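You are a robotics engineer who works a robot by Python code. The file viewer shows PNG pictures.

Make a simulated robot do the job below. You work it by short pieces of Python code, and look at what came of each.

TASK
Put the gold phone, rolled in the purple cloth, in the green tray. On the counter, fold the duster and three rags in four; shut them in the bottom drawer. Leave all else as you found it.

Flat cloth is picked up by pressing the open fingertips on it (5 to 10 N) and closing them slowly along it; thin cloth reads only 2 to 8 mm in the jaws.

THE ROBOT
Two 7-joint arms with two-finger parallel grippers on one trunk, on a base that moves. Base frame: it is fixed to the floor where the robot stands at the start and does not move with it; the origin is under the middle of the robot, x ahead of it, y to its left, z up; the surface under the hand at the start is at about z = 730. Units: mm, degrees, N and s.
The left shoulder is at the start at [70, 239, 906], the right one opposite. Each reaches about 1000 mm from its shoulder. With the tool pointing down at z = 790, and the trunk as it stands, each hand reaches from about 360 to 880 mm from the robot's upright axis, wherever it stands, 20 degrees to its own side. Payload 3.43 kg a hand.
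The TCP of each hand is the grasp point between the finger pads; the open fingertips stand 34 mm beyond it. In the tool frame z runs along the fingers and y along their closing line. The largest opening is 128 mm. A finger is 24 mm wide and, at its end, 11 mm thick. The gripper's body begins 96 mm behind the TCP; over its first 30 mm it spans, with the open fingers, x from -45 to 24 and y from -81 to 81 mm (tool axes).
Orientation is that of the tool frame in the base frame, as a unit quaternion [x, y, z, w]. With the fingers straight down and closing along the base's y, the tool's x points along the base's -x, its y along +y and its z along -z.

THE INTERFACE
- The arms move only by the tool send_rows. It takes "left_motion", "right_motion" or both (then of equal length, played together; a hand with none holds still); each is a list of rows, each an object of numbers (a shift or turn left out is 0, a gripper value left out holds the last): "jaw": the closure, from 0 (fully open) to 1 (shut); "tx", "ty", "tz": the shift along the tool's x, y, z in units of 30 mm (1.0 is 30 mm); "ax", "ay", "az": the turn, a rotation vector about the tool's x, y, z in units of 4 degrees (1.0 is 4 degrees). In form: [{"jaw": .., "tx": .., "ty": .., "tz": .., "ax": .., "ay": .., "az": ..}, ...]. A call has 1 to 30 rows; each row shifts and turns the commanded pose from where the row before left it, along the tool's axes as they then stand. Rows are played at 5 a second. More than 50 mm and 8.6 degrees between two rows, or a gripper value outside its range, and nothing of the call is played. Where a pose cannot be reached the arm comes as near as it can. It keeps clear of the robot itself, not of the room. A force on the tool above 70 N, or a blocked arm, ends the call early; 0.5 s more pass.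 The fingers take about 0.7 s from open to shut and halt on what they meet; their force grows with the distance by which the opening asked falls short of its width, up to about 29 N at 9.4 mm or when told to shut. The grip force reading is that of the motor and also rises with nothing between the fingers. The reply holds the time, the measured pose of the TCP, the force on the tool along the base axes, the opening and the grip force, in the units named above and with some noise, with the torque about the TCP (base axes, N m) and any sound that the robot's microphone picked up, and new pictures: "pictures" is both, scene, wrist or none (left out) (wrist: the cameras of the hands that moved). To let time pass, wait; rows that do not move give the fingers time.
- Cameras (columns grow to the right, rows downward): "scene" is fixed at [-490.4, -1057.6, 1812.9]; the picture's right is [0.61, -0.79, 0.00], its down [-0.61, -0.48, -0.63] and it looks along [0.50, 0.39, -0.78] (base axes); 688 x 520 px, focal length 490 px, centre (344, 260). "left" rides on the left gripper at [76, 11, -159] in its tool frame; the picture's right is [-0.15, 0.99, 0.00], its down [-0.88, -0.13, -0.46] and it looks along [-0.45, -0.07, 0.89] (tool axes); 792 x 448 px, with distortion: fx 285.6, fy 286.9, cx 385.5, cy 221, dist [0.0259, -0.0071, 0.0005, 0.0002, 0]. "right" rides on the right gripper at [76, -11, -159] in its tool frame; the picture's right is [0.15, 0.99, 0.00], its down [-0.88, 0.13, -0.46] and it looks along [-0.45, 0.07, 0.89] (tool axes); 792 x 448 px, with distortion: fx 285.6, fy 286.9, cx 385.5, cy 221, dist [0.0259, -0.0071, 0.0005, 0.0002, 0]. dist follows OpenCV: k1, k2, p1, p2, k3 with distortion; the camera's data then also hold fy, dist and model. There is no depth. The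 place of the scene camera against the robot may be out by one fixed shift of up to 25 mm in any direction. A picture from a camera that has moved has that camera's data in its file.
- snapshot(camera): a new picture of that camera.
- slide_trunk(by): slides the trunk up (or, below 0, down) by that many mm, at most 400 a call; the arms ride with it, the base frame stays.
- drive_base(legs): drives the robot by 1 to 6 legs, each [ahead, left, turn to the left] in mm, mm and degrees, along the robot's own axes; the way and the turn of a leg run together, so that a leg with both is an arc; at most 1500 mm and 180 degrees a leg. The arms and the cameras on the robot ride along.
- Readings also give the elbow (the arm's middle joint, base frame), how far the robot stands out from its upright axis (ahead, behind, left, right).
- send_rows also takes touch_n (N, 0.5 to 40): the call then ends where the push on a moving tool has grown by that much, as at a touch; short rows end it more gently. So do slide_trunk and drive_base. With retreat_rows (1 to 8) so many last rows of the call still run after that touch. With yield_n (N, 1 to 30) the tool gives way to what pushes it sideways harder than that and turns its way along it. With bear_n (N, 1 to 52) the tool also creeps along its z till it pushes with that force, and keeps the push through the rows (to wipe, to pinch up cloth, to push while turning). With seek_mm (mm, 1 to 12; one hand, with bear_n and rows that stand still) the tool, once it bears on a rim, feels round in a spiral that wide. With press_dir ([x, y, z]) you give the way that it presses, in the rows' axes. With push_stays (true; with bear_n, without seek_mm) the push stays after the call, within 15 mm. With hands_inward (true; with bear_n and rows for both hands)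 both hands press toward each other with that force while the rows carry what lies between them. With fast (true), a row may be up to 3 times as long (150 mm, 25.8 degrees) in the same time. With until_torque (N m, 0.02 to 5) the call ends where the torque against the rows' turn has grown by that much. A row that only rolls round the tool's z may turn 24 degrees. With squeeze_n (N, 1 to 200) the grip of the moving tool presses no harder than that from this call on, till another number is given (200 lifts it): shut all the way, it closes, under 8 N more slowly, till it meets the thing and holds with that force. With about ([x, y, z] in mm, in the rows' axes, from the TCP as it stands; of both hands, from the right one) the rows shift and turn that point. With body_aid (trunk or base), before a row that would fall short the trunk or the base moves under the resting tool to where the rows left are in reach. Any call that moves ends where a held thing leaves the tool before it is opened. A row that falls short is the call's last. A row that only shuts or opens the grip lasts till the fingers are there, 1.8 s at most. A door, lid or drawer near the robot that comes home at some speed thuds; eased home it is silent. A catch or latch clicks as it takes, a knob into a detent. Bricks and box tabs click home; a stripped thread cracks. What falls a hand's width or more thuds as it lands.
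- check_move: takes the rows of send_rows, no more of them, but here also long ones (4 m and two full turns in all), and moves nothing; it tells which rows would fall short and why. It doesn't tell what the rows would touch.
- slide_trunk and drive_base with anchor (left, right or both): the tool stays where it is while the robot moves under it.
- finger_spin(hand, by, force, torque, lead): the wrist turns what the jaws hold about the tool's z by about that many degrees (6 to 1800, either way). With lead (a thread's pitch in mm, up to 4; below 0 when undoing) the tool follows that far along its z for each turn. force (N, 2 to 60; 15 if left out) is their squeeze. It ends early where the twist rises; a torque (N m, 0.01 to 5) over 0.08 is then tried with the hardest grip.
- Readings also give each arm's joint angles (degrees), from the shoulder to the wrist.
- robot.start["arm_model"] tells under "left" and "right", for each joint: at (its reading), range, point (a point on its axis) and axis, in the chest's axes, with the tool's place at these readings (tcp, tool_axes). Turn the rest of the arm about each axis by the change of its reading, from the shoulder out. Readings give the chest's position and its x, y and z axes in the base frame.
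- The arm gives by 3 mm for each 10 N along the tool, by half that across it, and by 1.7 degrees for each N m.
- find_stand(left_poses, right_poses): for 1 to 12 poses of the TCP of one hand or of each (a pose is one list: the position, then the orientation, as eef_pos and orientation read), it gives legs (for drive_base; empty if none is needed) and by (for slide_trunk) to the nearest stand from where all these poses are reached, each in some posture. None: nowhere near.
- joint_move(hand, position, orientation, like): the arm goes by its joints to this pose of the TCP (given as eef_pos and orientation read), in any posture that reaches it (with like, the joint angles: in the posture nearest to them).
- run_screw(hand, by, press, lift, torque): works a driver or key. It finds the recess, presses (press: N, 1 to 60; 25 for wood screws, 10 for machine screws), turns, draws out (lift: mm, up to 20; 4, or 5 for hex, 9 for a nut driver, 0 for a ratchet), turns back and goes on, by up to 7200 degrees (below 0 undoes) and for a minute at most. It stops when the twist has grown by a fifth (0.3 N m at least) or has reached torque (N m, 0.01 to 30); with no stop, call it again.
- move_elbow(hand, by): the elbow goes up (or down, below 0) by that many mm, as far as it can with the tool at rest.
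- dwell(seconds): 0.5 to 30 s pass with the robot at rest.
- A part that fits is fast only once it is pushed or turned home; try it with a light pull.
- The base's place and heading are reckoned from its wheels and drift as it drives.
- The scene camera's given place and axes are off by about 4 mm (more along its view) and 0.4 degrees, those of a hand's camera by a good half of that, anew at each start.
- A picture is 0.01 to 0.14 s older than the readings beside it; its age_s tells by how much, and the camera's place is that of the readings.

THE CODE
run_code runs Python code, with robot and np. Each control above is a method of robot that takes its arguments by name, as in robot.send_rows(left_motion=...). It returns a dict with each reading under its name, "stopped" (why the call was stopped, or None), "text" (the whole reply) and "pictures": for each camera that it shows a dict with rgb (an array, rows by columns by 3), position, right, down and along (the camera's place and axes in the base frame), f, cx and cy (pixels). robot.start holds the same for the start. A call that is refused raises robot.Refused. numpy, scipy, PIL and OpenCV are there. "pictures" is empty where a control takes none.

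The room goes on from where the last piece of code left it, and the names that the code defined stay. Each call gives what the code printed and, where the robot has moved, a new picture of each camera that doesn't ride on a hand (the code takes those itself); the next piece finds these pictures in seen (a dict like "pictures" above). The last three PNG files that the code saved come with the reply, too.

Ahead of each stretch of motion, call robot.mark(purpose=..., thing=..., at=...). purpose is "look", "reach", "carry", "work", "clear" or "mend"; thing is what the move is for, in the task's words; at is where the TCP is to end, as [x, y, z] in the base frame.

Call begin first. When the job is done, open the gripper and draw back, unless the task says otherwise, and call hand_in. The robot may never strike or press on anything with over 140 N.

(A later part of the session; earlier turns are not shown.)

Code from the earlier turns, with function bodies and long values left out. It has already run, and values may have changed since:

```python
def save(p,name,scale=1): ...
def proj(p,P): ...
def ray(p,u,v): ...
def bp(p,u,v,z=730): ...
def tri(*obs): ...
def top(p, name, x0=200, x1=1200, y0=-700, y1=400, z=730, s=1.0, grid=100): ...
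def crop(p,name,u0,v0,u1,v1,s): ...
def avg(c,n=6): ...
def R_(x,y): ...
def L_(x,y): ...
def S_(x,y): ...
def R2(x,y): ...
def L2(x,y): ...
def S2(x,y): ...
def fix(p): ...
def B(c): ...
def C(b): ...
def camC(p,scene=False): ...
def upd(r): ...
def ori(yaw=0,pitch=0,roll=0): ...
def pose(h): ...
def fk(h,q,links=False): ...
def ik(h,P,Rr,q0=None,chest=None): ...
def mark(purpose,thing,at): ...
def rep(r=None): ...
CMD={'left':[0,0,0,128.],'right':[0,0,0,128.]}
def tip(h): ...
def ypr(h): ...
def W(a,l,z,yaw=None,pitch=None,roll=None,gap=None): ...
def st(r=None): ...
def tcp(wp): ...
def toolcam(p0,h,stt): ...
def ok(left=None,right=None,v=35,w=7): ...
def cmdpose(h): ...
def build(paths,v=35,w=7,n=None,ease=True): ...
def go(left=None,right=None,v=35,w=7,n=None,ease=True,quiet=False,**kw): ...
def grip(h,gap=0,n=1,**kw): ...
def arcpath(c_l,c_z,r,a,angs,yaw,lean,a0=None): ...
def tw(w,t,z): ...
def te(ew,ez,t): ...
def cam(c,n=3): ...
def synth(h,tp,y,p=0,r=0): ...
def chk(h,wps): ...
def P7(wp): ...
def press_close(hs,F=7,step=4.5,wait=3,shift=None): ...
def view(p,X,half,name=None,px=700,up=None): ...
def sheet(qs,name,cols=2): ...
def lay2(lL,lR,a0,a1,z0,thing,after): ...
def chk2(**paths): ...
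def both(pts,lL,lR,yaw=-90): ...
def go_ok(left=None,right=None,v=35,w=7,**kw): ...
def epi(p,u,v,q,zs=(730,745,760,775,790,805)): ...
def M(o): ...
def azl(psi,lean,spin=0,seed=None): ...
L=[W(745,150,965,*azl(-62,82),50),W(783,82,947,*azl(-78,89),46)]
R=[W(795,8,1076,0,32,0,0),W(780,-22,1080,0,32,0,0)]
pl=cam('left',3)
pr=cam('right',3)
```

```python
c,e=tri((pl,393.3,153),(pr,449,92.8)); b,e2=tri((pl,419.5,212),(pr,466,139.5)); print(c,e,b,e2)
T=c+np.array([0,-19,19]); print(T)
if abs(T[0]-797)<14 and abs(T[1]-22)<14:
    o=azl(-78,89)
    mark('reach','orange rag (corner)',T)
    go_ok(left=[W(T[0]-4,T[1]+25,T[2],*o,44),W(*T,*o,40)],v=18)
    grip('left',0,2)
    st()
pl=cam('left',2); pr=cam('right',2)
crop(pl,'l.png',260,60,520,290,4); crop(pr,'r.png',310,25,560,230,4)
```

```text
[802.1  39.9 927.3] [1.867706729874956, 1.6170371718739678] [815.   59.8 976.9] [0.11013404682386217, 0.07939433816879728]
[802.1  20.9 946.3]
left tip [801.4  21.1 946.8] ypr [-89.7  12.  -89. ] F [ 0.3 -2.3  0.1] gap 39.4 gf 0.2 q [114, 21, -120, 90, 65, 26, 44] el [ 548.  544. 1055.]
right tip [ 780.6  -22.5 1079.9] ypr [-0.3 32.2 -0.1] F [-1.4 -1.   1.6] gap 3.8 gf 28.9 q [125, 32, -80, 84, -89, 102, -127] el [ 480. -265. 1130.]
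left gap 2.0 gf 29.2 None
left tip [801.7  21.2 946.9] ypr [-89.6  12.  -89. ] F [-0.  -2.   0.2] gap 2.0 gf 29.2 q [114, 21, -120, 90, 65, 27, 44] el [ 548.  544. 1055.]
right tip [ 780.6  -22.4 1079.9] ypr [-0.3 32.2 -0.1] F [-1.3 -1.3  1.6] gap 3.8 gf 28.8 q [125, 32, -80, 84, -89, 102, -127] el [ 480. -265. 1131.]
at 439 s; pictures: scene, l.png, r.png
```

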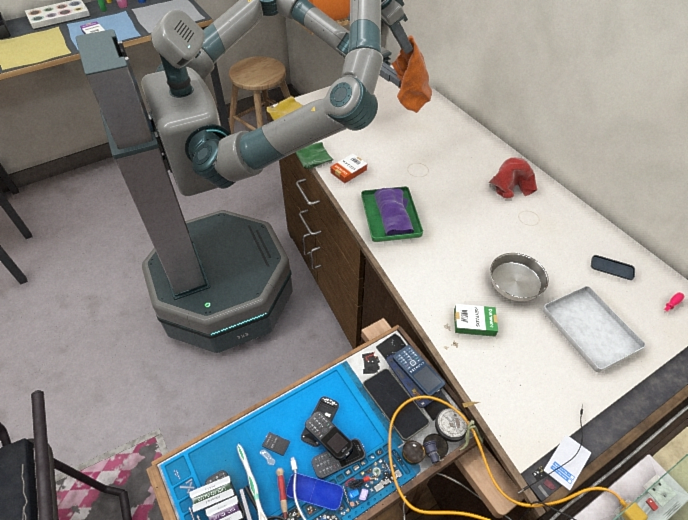

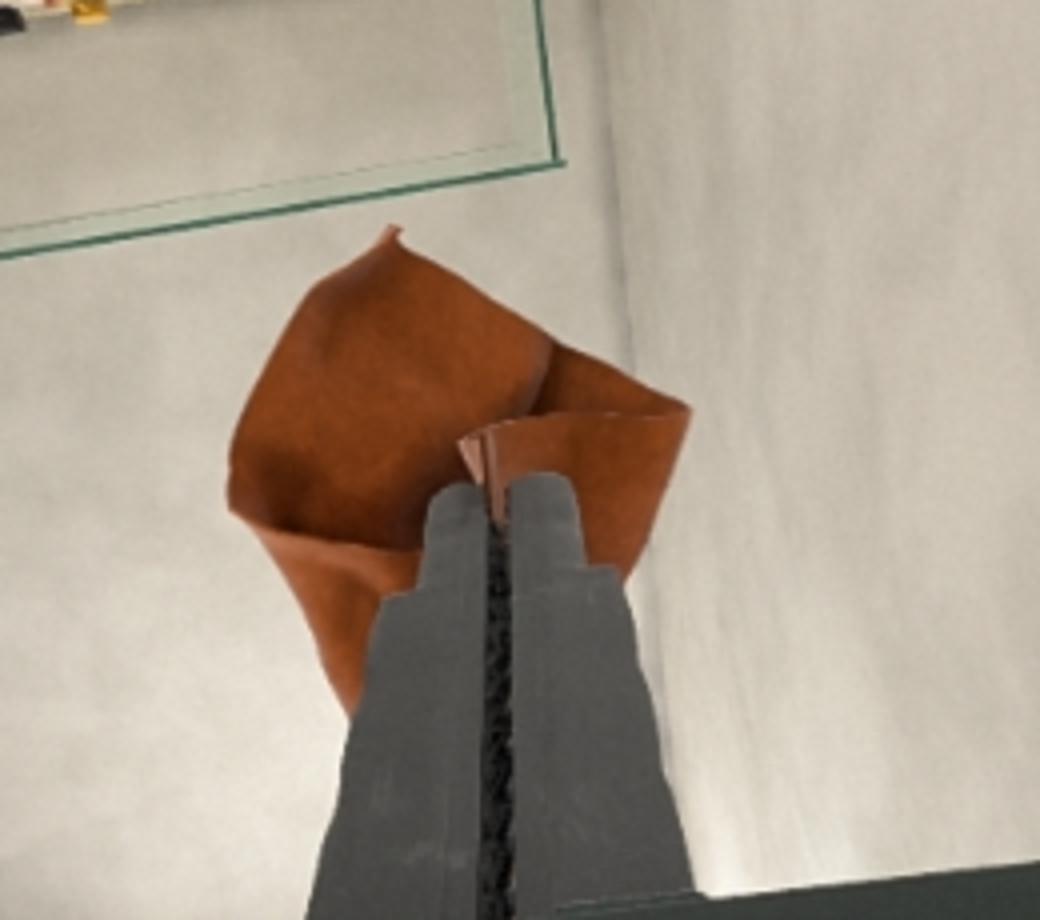

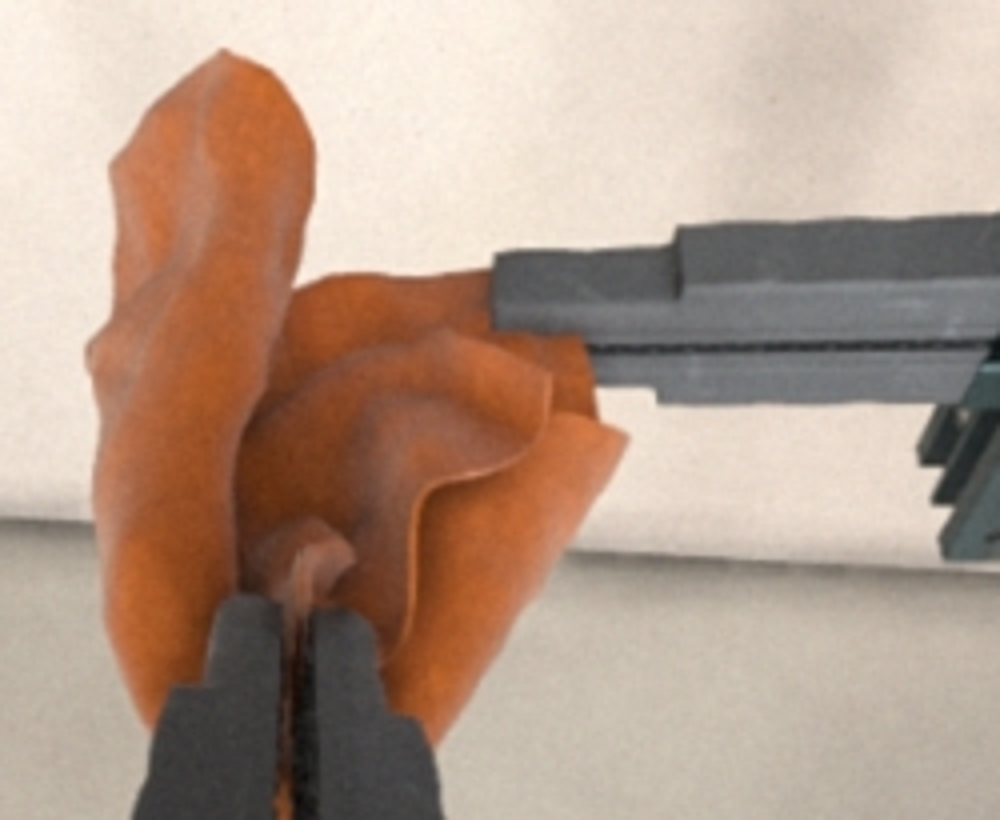

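```python
print(azl(50,75,-180,seed=[-110,40,70]),azl(35,45,-130,seed=[-90,35,30]))
L=[W(800,70,975,-90,14,-70,0),W(795,100,1020,-90,18,-45,0),W(790,115,1055,-90,20,-22,0)]
R=[W(780,-35,1075,-5,32,0,0),W(780,-45,1055,-15,32,5,0),W(778,-45,1030,-25,32,10,0)]
print(ok(left=L,right=R,v=25))
R2=[W(765,-55,1045,-35,32,14,40),W(710,-90,1010,*azl(35,45,-130,seed=[-90,35,30]),45),W(710,-50,930,*azl(50,75,-180,seed=[-110,40,70]),50)]
print(chk2(left=L+[L[-1]]*3,right=R+R2))
```

```text
(np.float64(-102.25), np.float64(38.38), np.float64(70.72)) (np.float64(-85.28), np.float64(35.4), np.float64(29.84))
True
every row is in reach
at 439 s; pictures: scene
```

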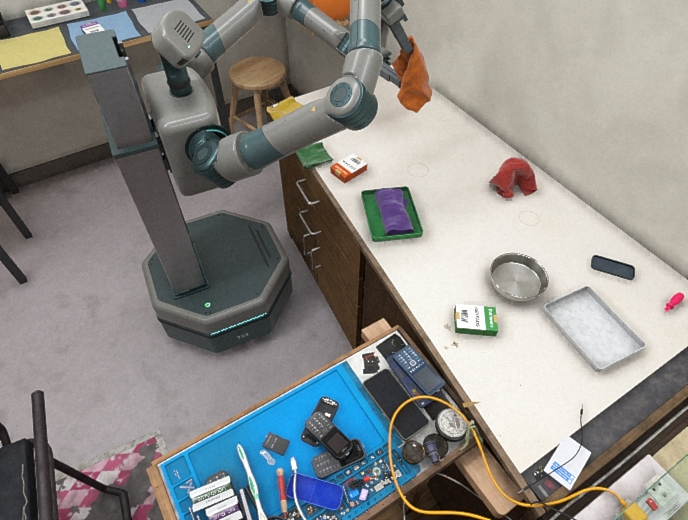

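```python
mark('work','orange rag (spread)',(790,115,1055))
go(left=L,right=R,v=25)
CMD['right'][3]=4
mark('reach','orange rag (second corner)',(710,-50,930))
go(right=[W(777,-45,1031,-26,32,10,30)]+R2,v=30,w=8)
pl=cam('left',3); pr=cam('right',3); ps=cam('scene',4)
view(pr,(790,90,930),190,'r.png',px=900); view(pl,(790,90,930),150,'l.png',px=700); view(ps,(790,90,930),200,'s.png',px=700)
```

```text
left tip [ 789.2  113.9 1054.7] ypr [-89.9  19.9 -21.9] F [ 1.3 -0.9  0.6] gap 2.0 gf 29.1 q [150, -1, -144, 65, -9, 61, 125] el [ 404.  385. 1264.]
right tip [ 777.7  -45.  1030.2] ypr [-24.8  31.7  10.2] F [-1.6 -1.1  1.1] gap 3.6 gf 28.8 q [119, 41, -77, 93, -87, 94, -98] el [ 471. -322. 1081.]
left tip [ 789.2  114.  1054.7] ypr [-89.9  19.9 -21.9] F [ 1.7 -1.1  0.5] gap 2.0 gf 29.0 q [150, -1, -144, 65, -9, 61, 125] el [ 405.  385. 1263.]
right tip [710.3 -49.4 929.9] ypr [-102.    38.7   71. ] F [-3.5 -1.3  0.3] gap 50.7 gf 0.0 q [91, 77, -74, 125, -80, 28, 0] el [ 304. -475.  917.]
at 451 s; pictures: scene, r.png, l.png, s.png
```

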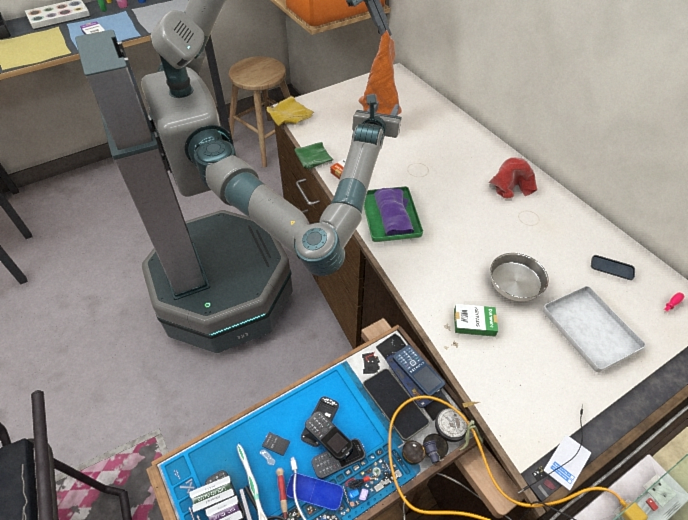

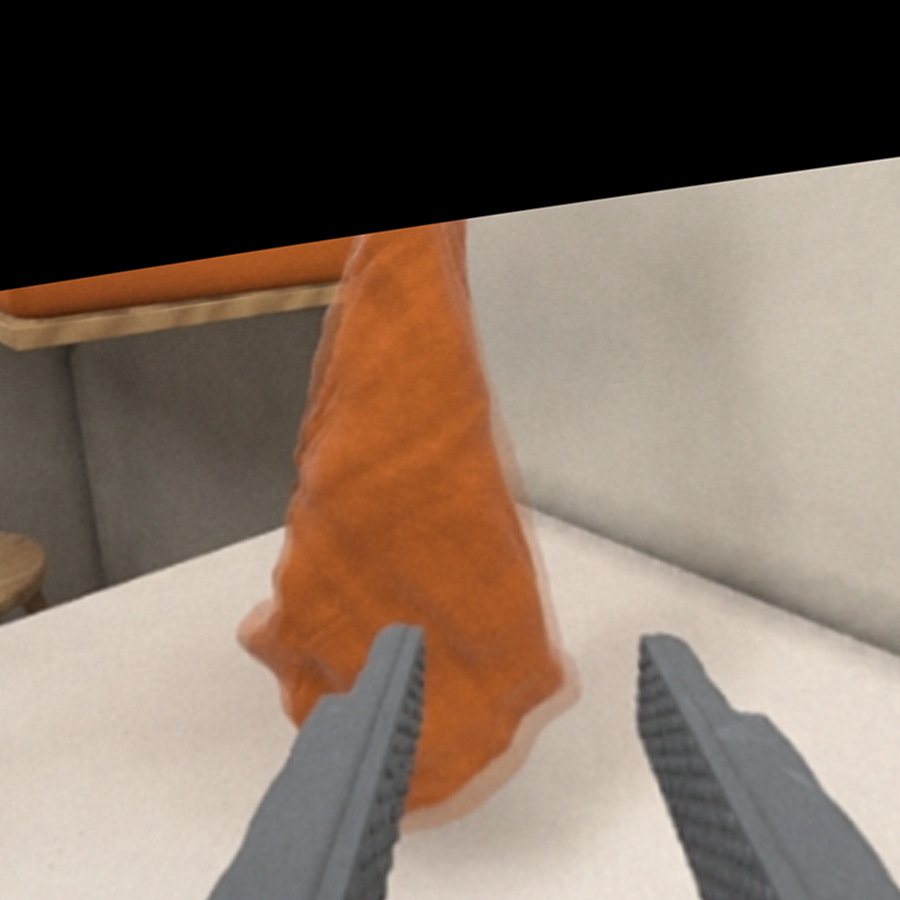

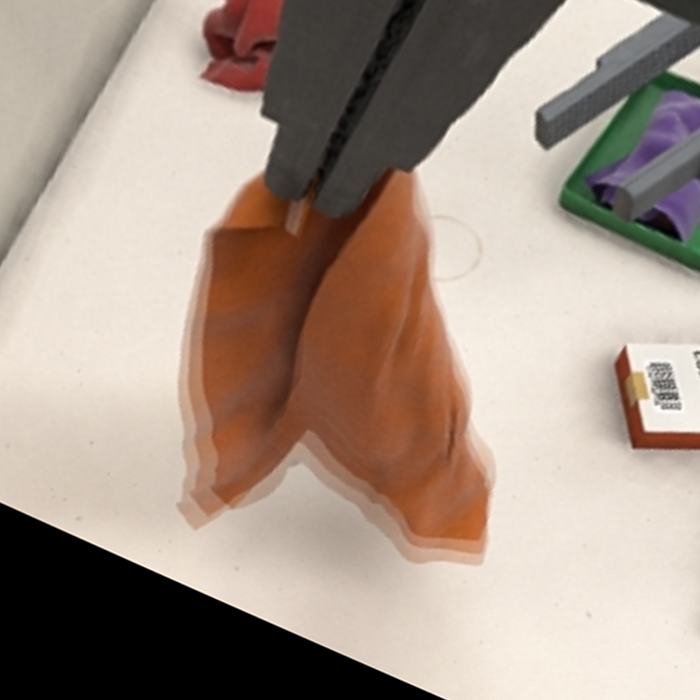

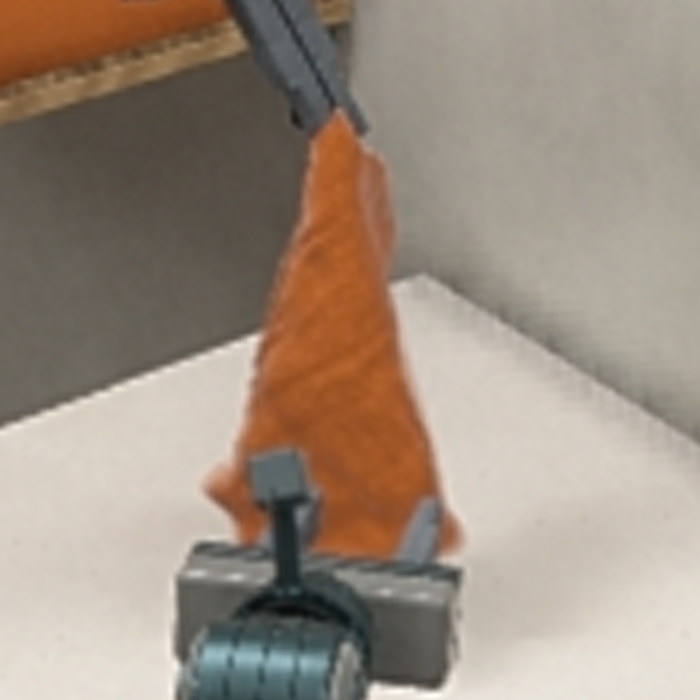

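```python
upd(robot.dwell(seconds=2))
pl=cam('left',1); pr=cam('right',1); ps=cam('scene',2)
crop(pr,'r.png',270,0,480,260,4); crop(pl,'l.png',270,40,480,230,5); crop(ps,'s.png',345,20,420,135,8)
```

```text
at 455 s; pictures: scene, r.png, l.png, s.png
```

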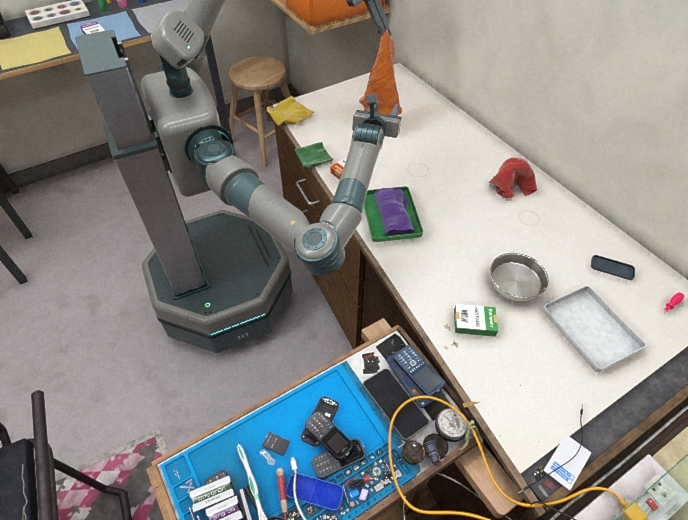

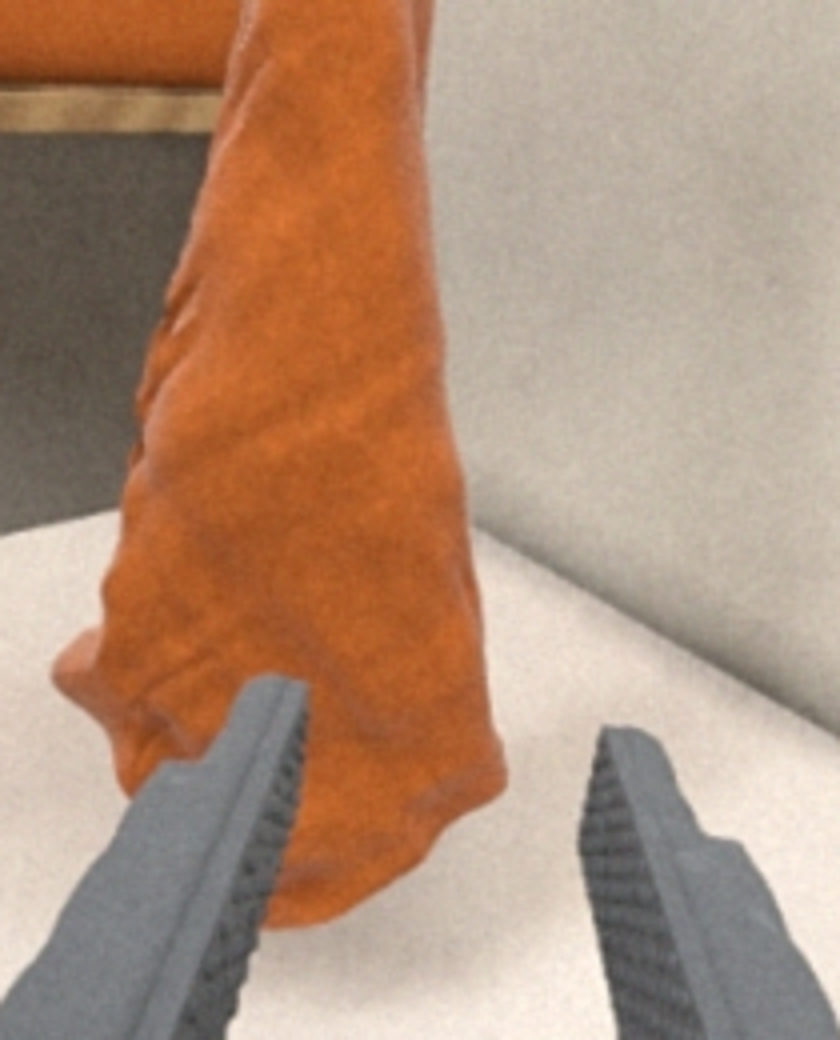

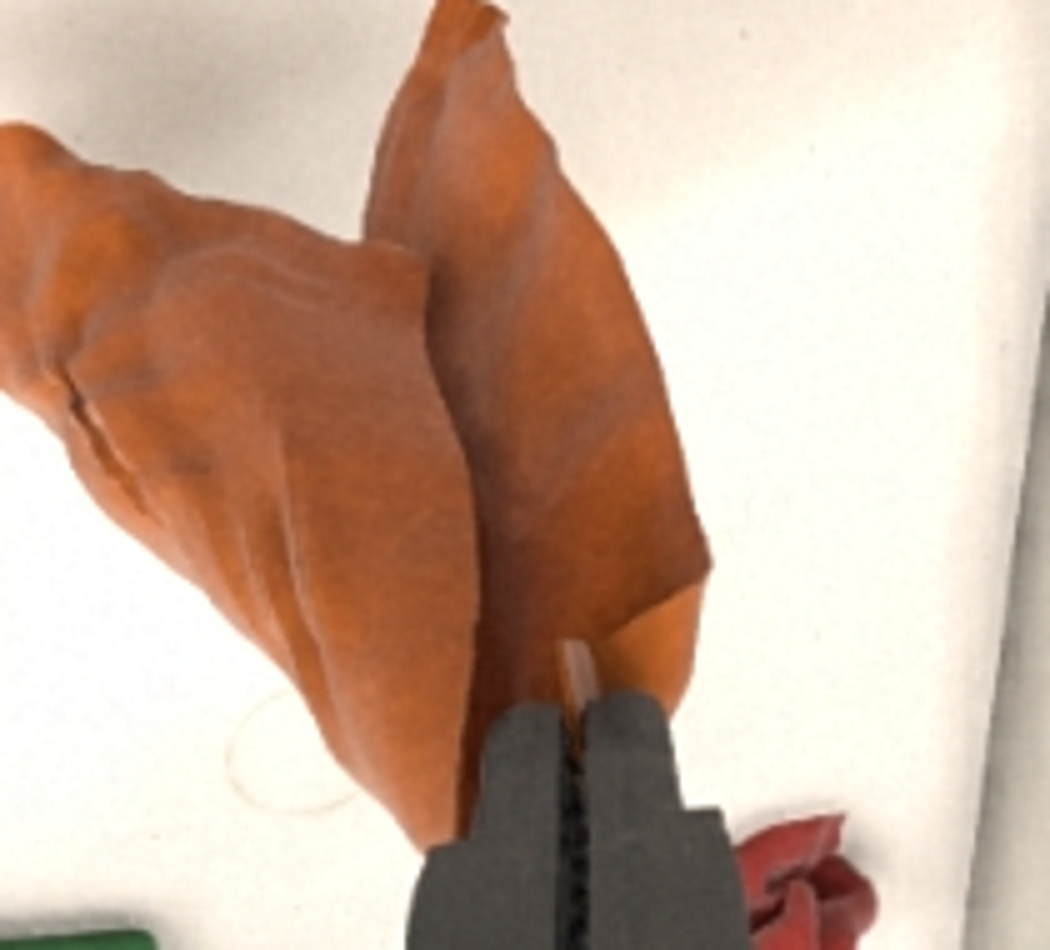

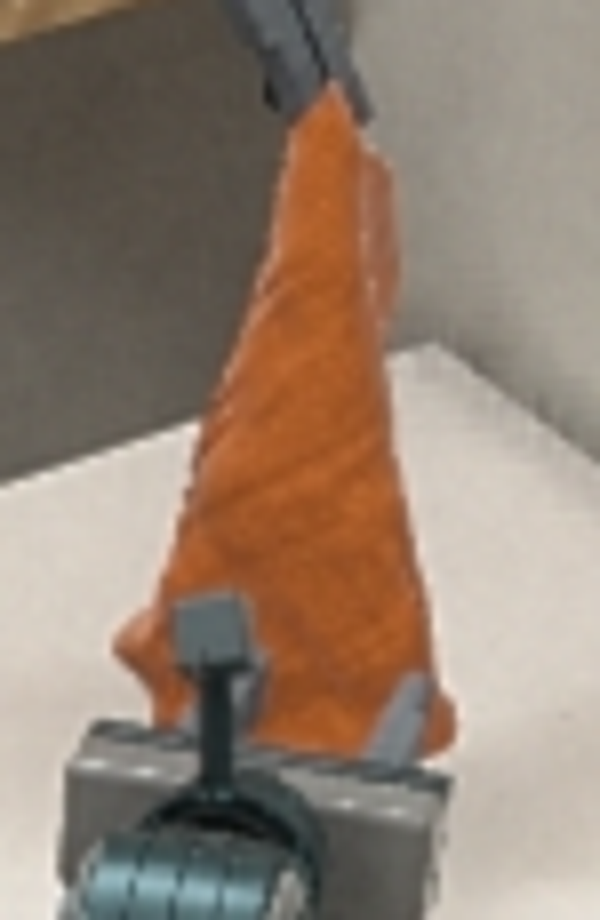

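```python
L=[W(790,125,1060,-15,18,-26,0),W(790,135,1065,65,16,-32,0)]
print(ok(left=L,w=6))
print(chk2(left=L+[W(790,200,1000,90,20,-35,0),W(900,220,900,90,25,-35,0),W(760,220,742,90,42,-30,0)]))
```

```text
left hand would fall short: row 8, 9, 10, 11, 12, 13, 14, 15, 16, 17, 18, 19, 20 (row 8: joint 3, 7 at its end (1 is at the shoulder); short by 1.0 mm and 9.0 degrees; another posture of the arm reaches the last pose; with body_aid the robot looks for a place from which the rows are in reach)
False
left hand would fall short: row 1, 2, 3, 4, 5 (row 1: joint 3, 7 at its end (1 is at the shoulder); short by 4.0 mm and 23.0 degrees; another posture of the arm reaches the last pose; with body_aid the robot looks for a place from which the rows are in reach)
at 455 s; pictures: scene
```

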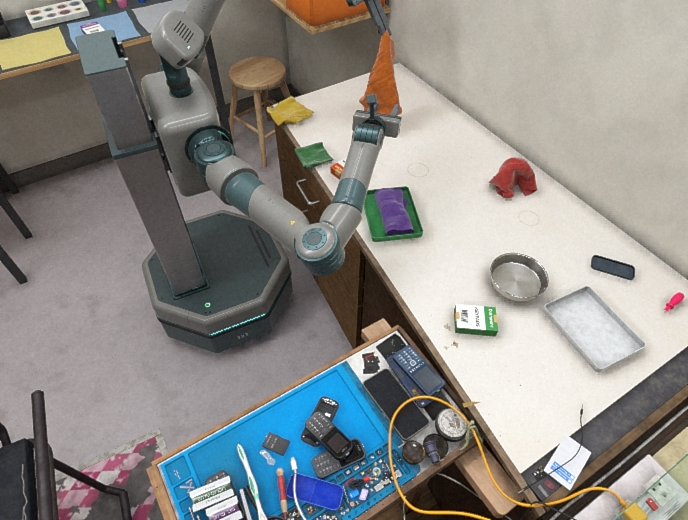

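```python
L=[W(800,120,1060,-130,26,-20,0),W(810,125,1062,-172,32,-16,0)]
print(ok(left=L,w=6))
print(chk2(left=L+[W(790,200,1000,-90,20,0,0),W(900,220,900,-90,25,0,0),W(760,220,742,-90,42,0,0)]))
print(chk2(left=L+[W(790,135,1065,-295,16,-32,0),W(790,200,1000,-270,20,-35,0),W(900,220,900,-270,25,-35,0),W(760,220,742,-270,42,-30,0)]))
```

```text
True
every row is in reach
every row is in reach
at 455 s; pictures: scene
```

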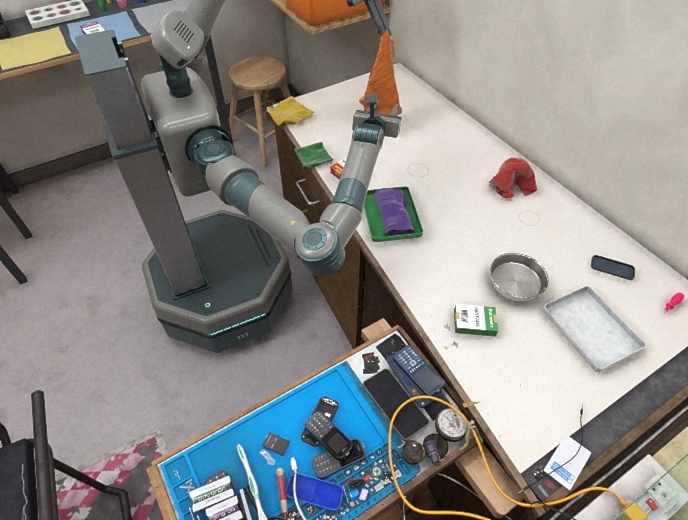

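```python
mark('work','orange rag (spread)',(810,125,1062))
go(left=L,w=5)
upd(robot.dwell(seconds=1))
pl=cam('left',1); pr=cam('right',1); ps=cam('scene',2)
crop(pr,'r.png',270,0,480,260,4); save(pl,'l.png',1.5); crop(ps,'s.png',345,10,430,135,8)
```

```text
left tip [ 810.1  125.4 1062.3] ypr [-172.2   32.3  -15.9] F [ 1.  -1.1  0.8] gap 2.0 gf 29.5 q [142, 8, -117, 72, -55, 63, 69] el [ 442.  443. 1235.]
right tip [710.4 -49.5 929.9] ypr [-102.1   38.7   70.9] F [-3.4 -1.4  0.5] gap 50.7 gf 0.0 q [91, 77, -74, 125, -80, 28, 0] el [ 304. -475.  917.]
at 461 s; pictures: scene, r.png, l.png, s.png
```

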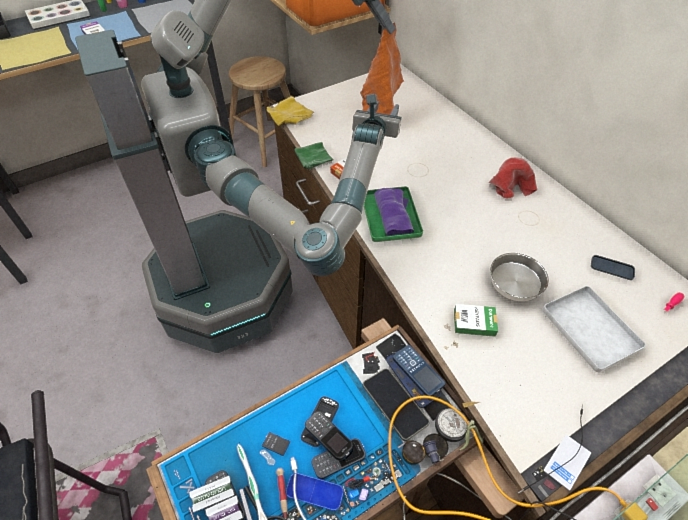

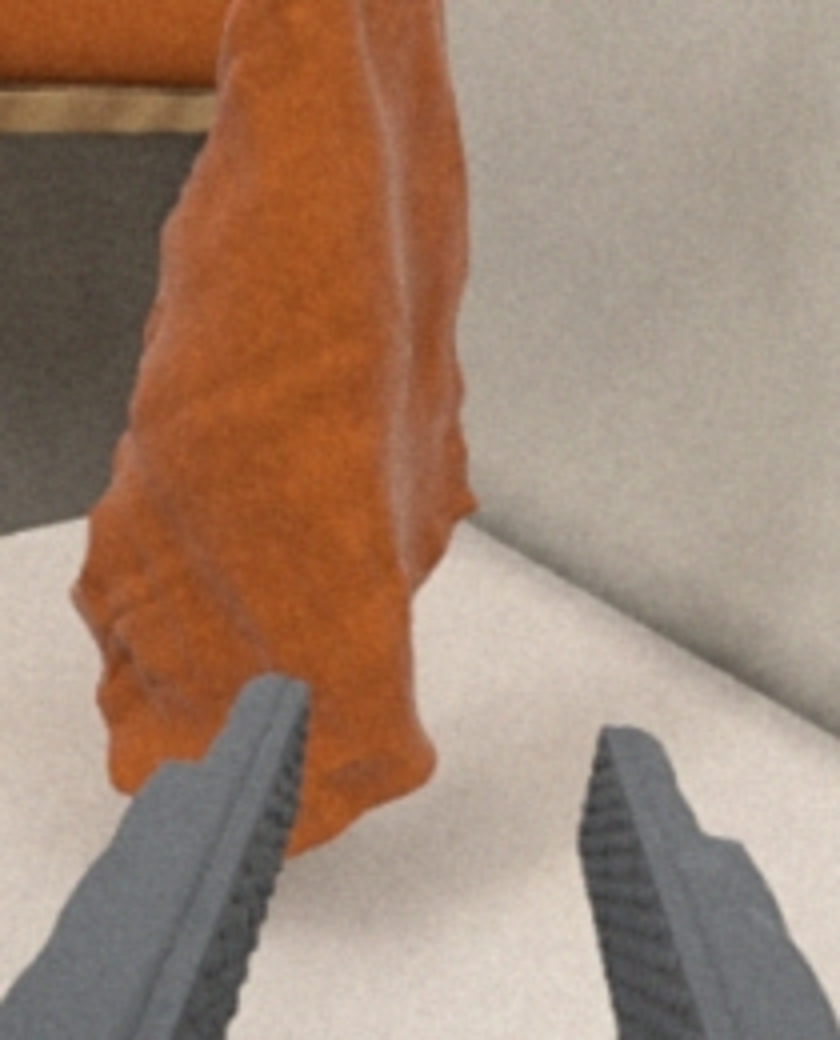

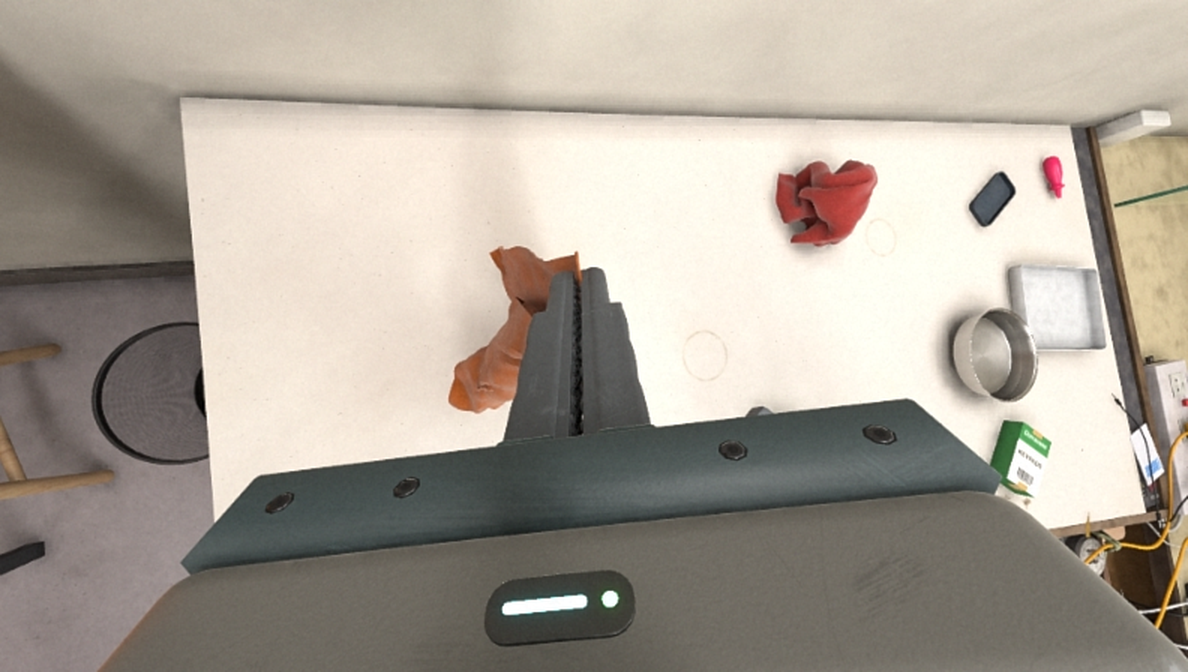

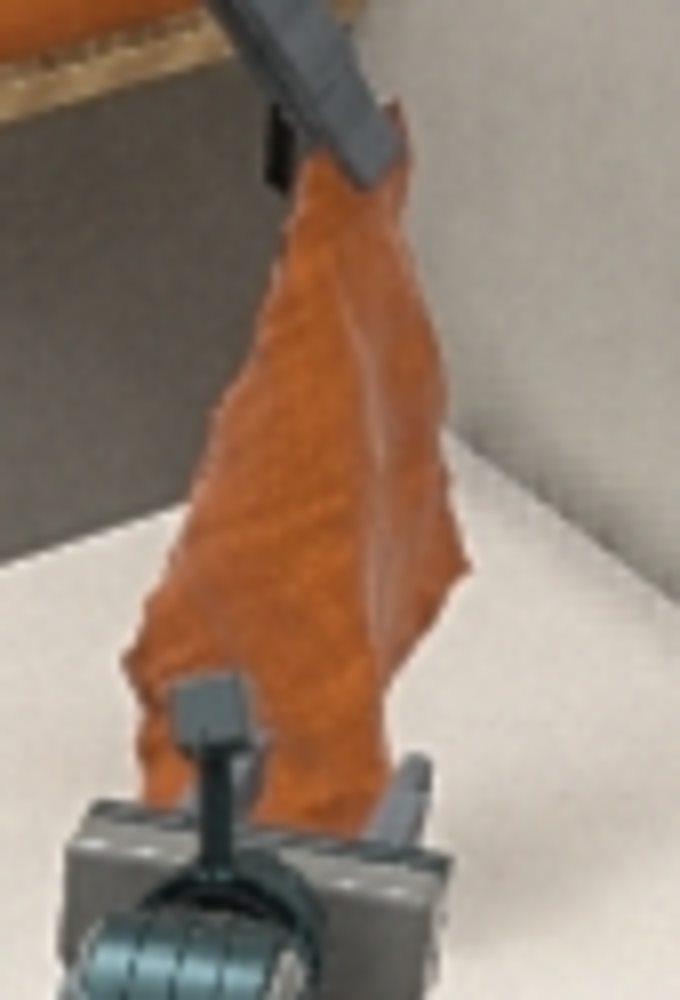

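```python
print('C',tri((pr,389,127),(ps,403.5,81.3),(pl,327,168)))
L=[W(795,135,1062,-235,22,-26,0),W(775,145,1062,-305,12,-32,0)]
mark('work','orange rag (spread)',(775,145,1062))
go_ok(left=L,w=6)
upd(robot.dwell(seconds=1))
pl=cam('left',1); pr=cam('right',1); ps=cam('scene',2)
crop(pr,'r.png',240,0,480,260,4); save(pl,'l.png',1.5); crop(ps,'s.png',335,10,420,135,8)
```

```text
C (array([892.1, 148. , 856.8]), [3.4137762341346, 2.617846780673093, 4.799887995352528])
left tip [ 775.   145.5 1061.7] ypr [-304.8   11.8  -31.8] F [ 1.2 -1.7  1.1] gap 2.0 gf 28.4 q [124, 18, -87, 66, -56, 81, -66] el [ 514.  514. 1139.]
right tip [710.4 -49.5 929.9] ypr [-102.1   38.7   70.9] F [-3.3 -1.5  0.3] gap 50.7 gf 0.0 q [91, 77, -74, 125, -80, 28, 0] el [ 303. -476.  917.]
at 469 s; pictures: scene, r.png, l.png, s.png
```

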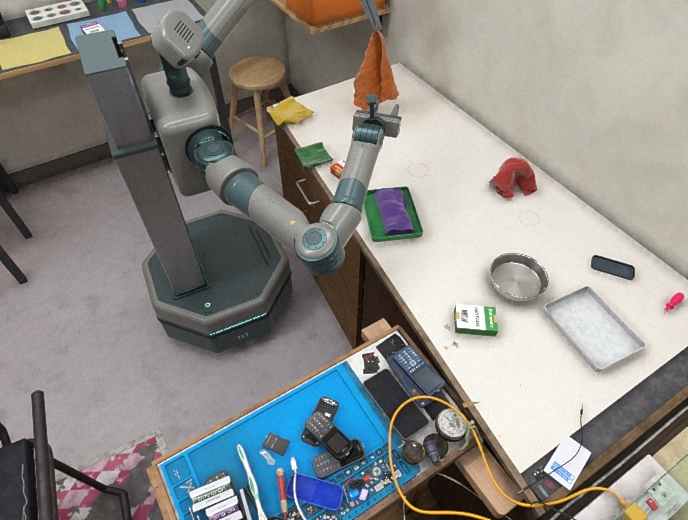

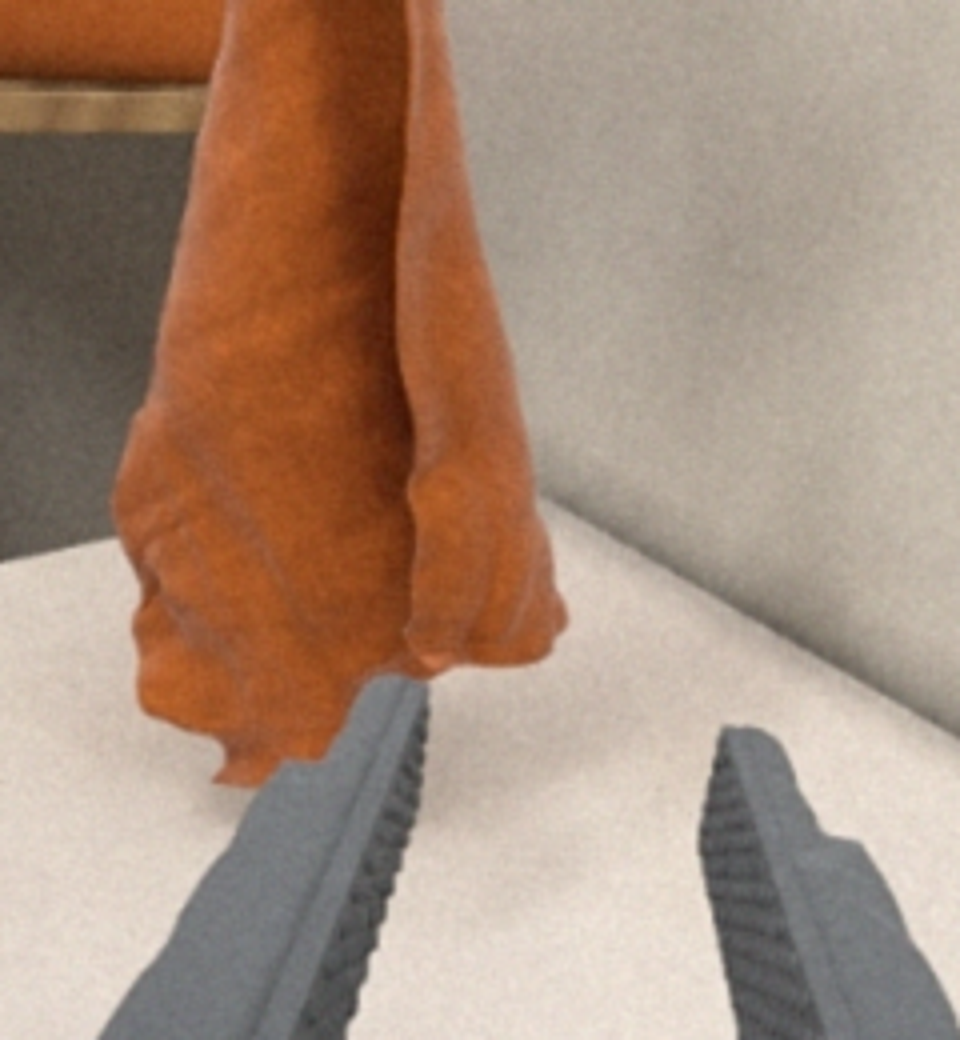

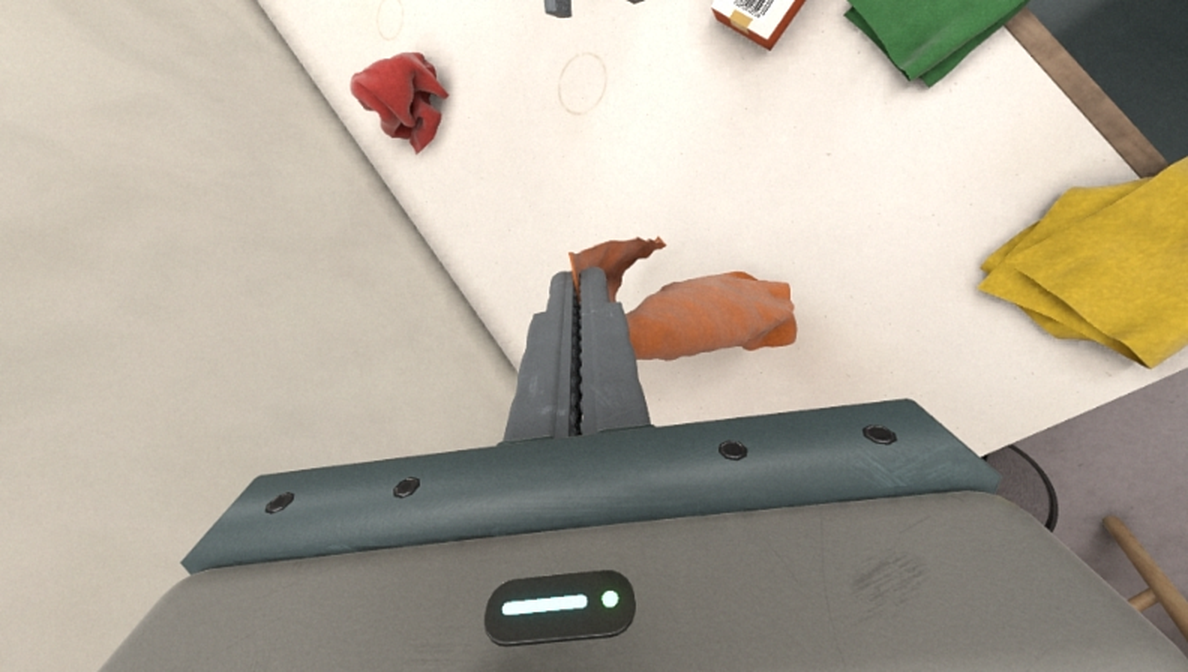

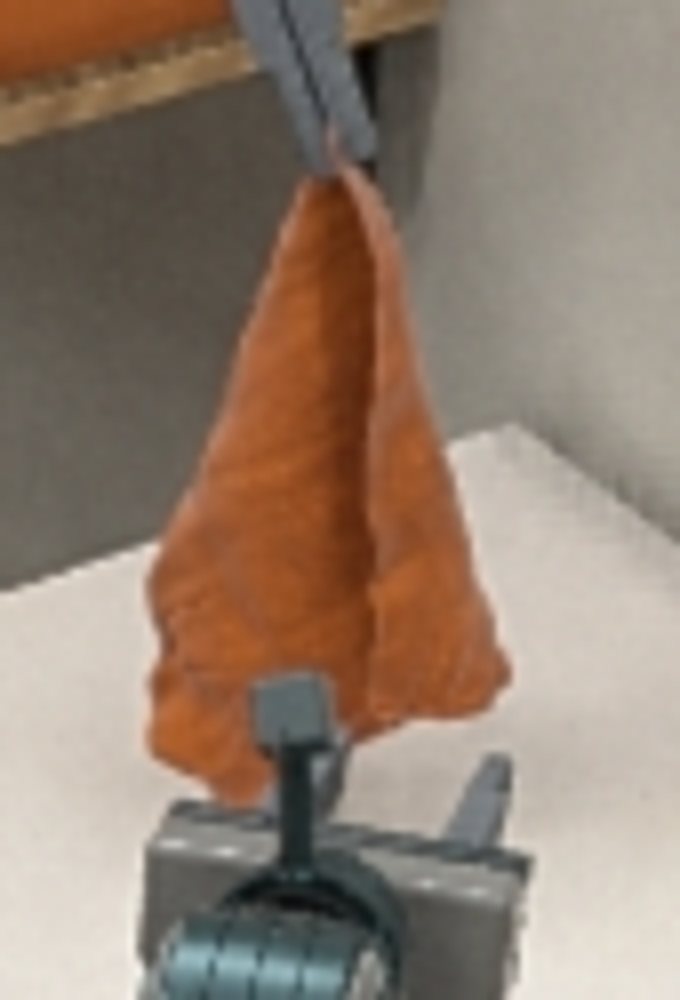

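```python
c,e=tri((pr,346.5,166),(pl,442,161)); print(c,e, proj(ps,c))
for uv in [(425,160),(410,161),(395,165),(415,176)]:
    print(uv,[np.round(bp(pl,*uv,z)) for z in (860,900,940)])
for uv in [(342,158),(342,122),(339,80),(380,156)]:
    d=bp(pr,*uv,800)-pr['position']; print(uv,[np.round(pr['position']+d*(l-pr['position'][1])/d[1]) for l in (80,100,120)])
crop(pl,'l.png',360,130,540,260,6)
```

```text
[781.2 100.3 847.5] [0.006333682345881456, 0.025063009266715862] [379.6  97.3]
(425, 160) [array([797.,  87., 860.]), array([785.,  98., 900.]), array([773., 109., 940.])]
(410, 161) [array([816.,  75., 860.]), array([802.,  87., 900.]), array([788.,  99., 940.])]
(395, 165) [array([839.,  65., 860.]), array([823.,  78., 900.]), array([807.,  91., 940.])]
(415, 176) [array([822.,  97., 860.]), array([807., 107., 900.]), array([793., 116., 940.])]
(342, 158) [array([760.,  80., 875.]), array([773., 100., 861.]), array([786., 120., 847.])]
(342, 122) [array([758.,  80., 919.]), array([771., 100., 909.]), array([784., 120., 898.])]
(339, 80) [array([753.,  80., 962.]), array([765., 100., 954.]), array([778., 120., 947.])]
(380, 156) [array([819.,  80., 864.]), array([836., 100., 850.]), array([854., 120., 835.])]
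at 469 s; pictures: l.png
```

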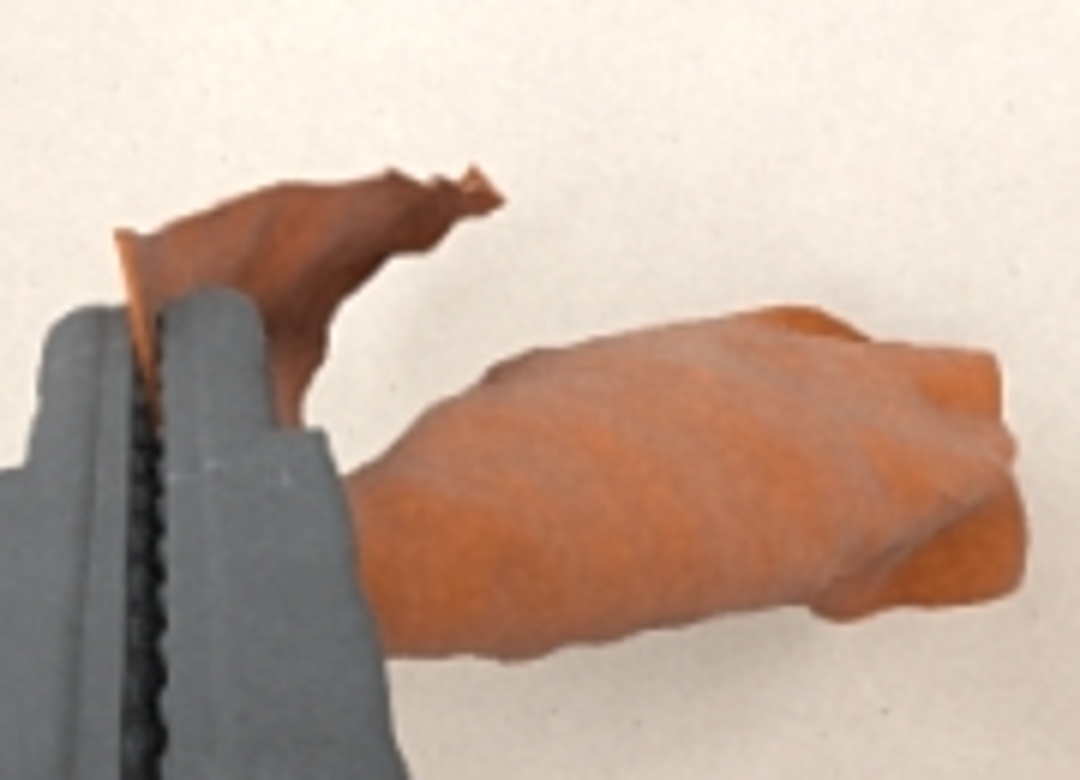

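```python
o1=azl(30,78,-180,seed=[-110,55,65]); o2=azl(26,78,-180,seed=[-115,60,60]); print(o1,o2)
R=[W(715,40,885,*o1,46),W(752,80,874,*o2,44)]
mark('reach','orange rag (second corner)',(794,101,865))
go_ok(right=R,v=25)
pl=cam('left',1); pr=cam('right',1)
crop(pr,'r.png',270,30,510,260,4); crop(pl,'l.png',360,60,560,260,5)
```

```text
(np.float64(-109.8), np.float64(57.9), np.float64(66.97)) (np.float64(-113.09), np.float64(61.54), np.float64(64.13))
left tip [ 775.   146.  1061.7] ypr [-305.1   11.9  -32. ] F [ 1.2 -1.7  1. ] gap 2.0 gf 28.6 q [124, 18, -87, 66, -56, 81, -66] el [ 514.  515. 1139.]
right tip [750.2  79.5 873.5] ypr [-112.6   61.3   64.5] F [-3.8 -2.   0.9] gap 44.7 gf 0.0 q [78, 48, -70, 139, -158, 68, 70] el [ 477. -364.  851.]
at 471 s; pictures: scene, r.png, l.png
```

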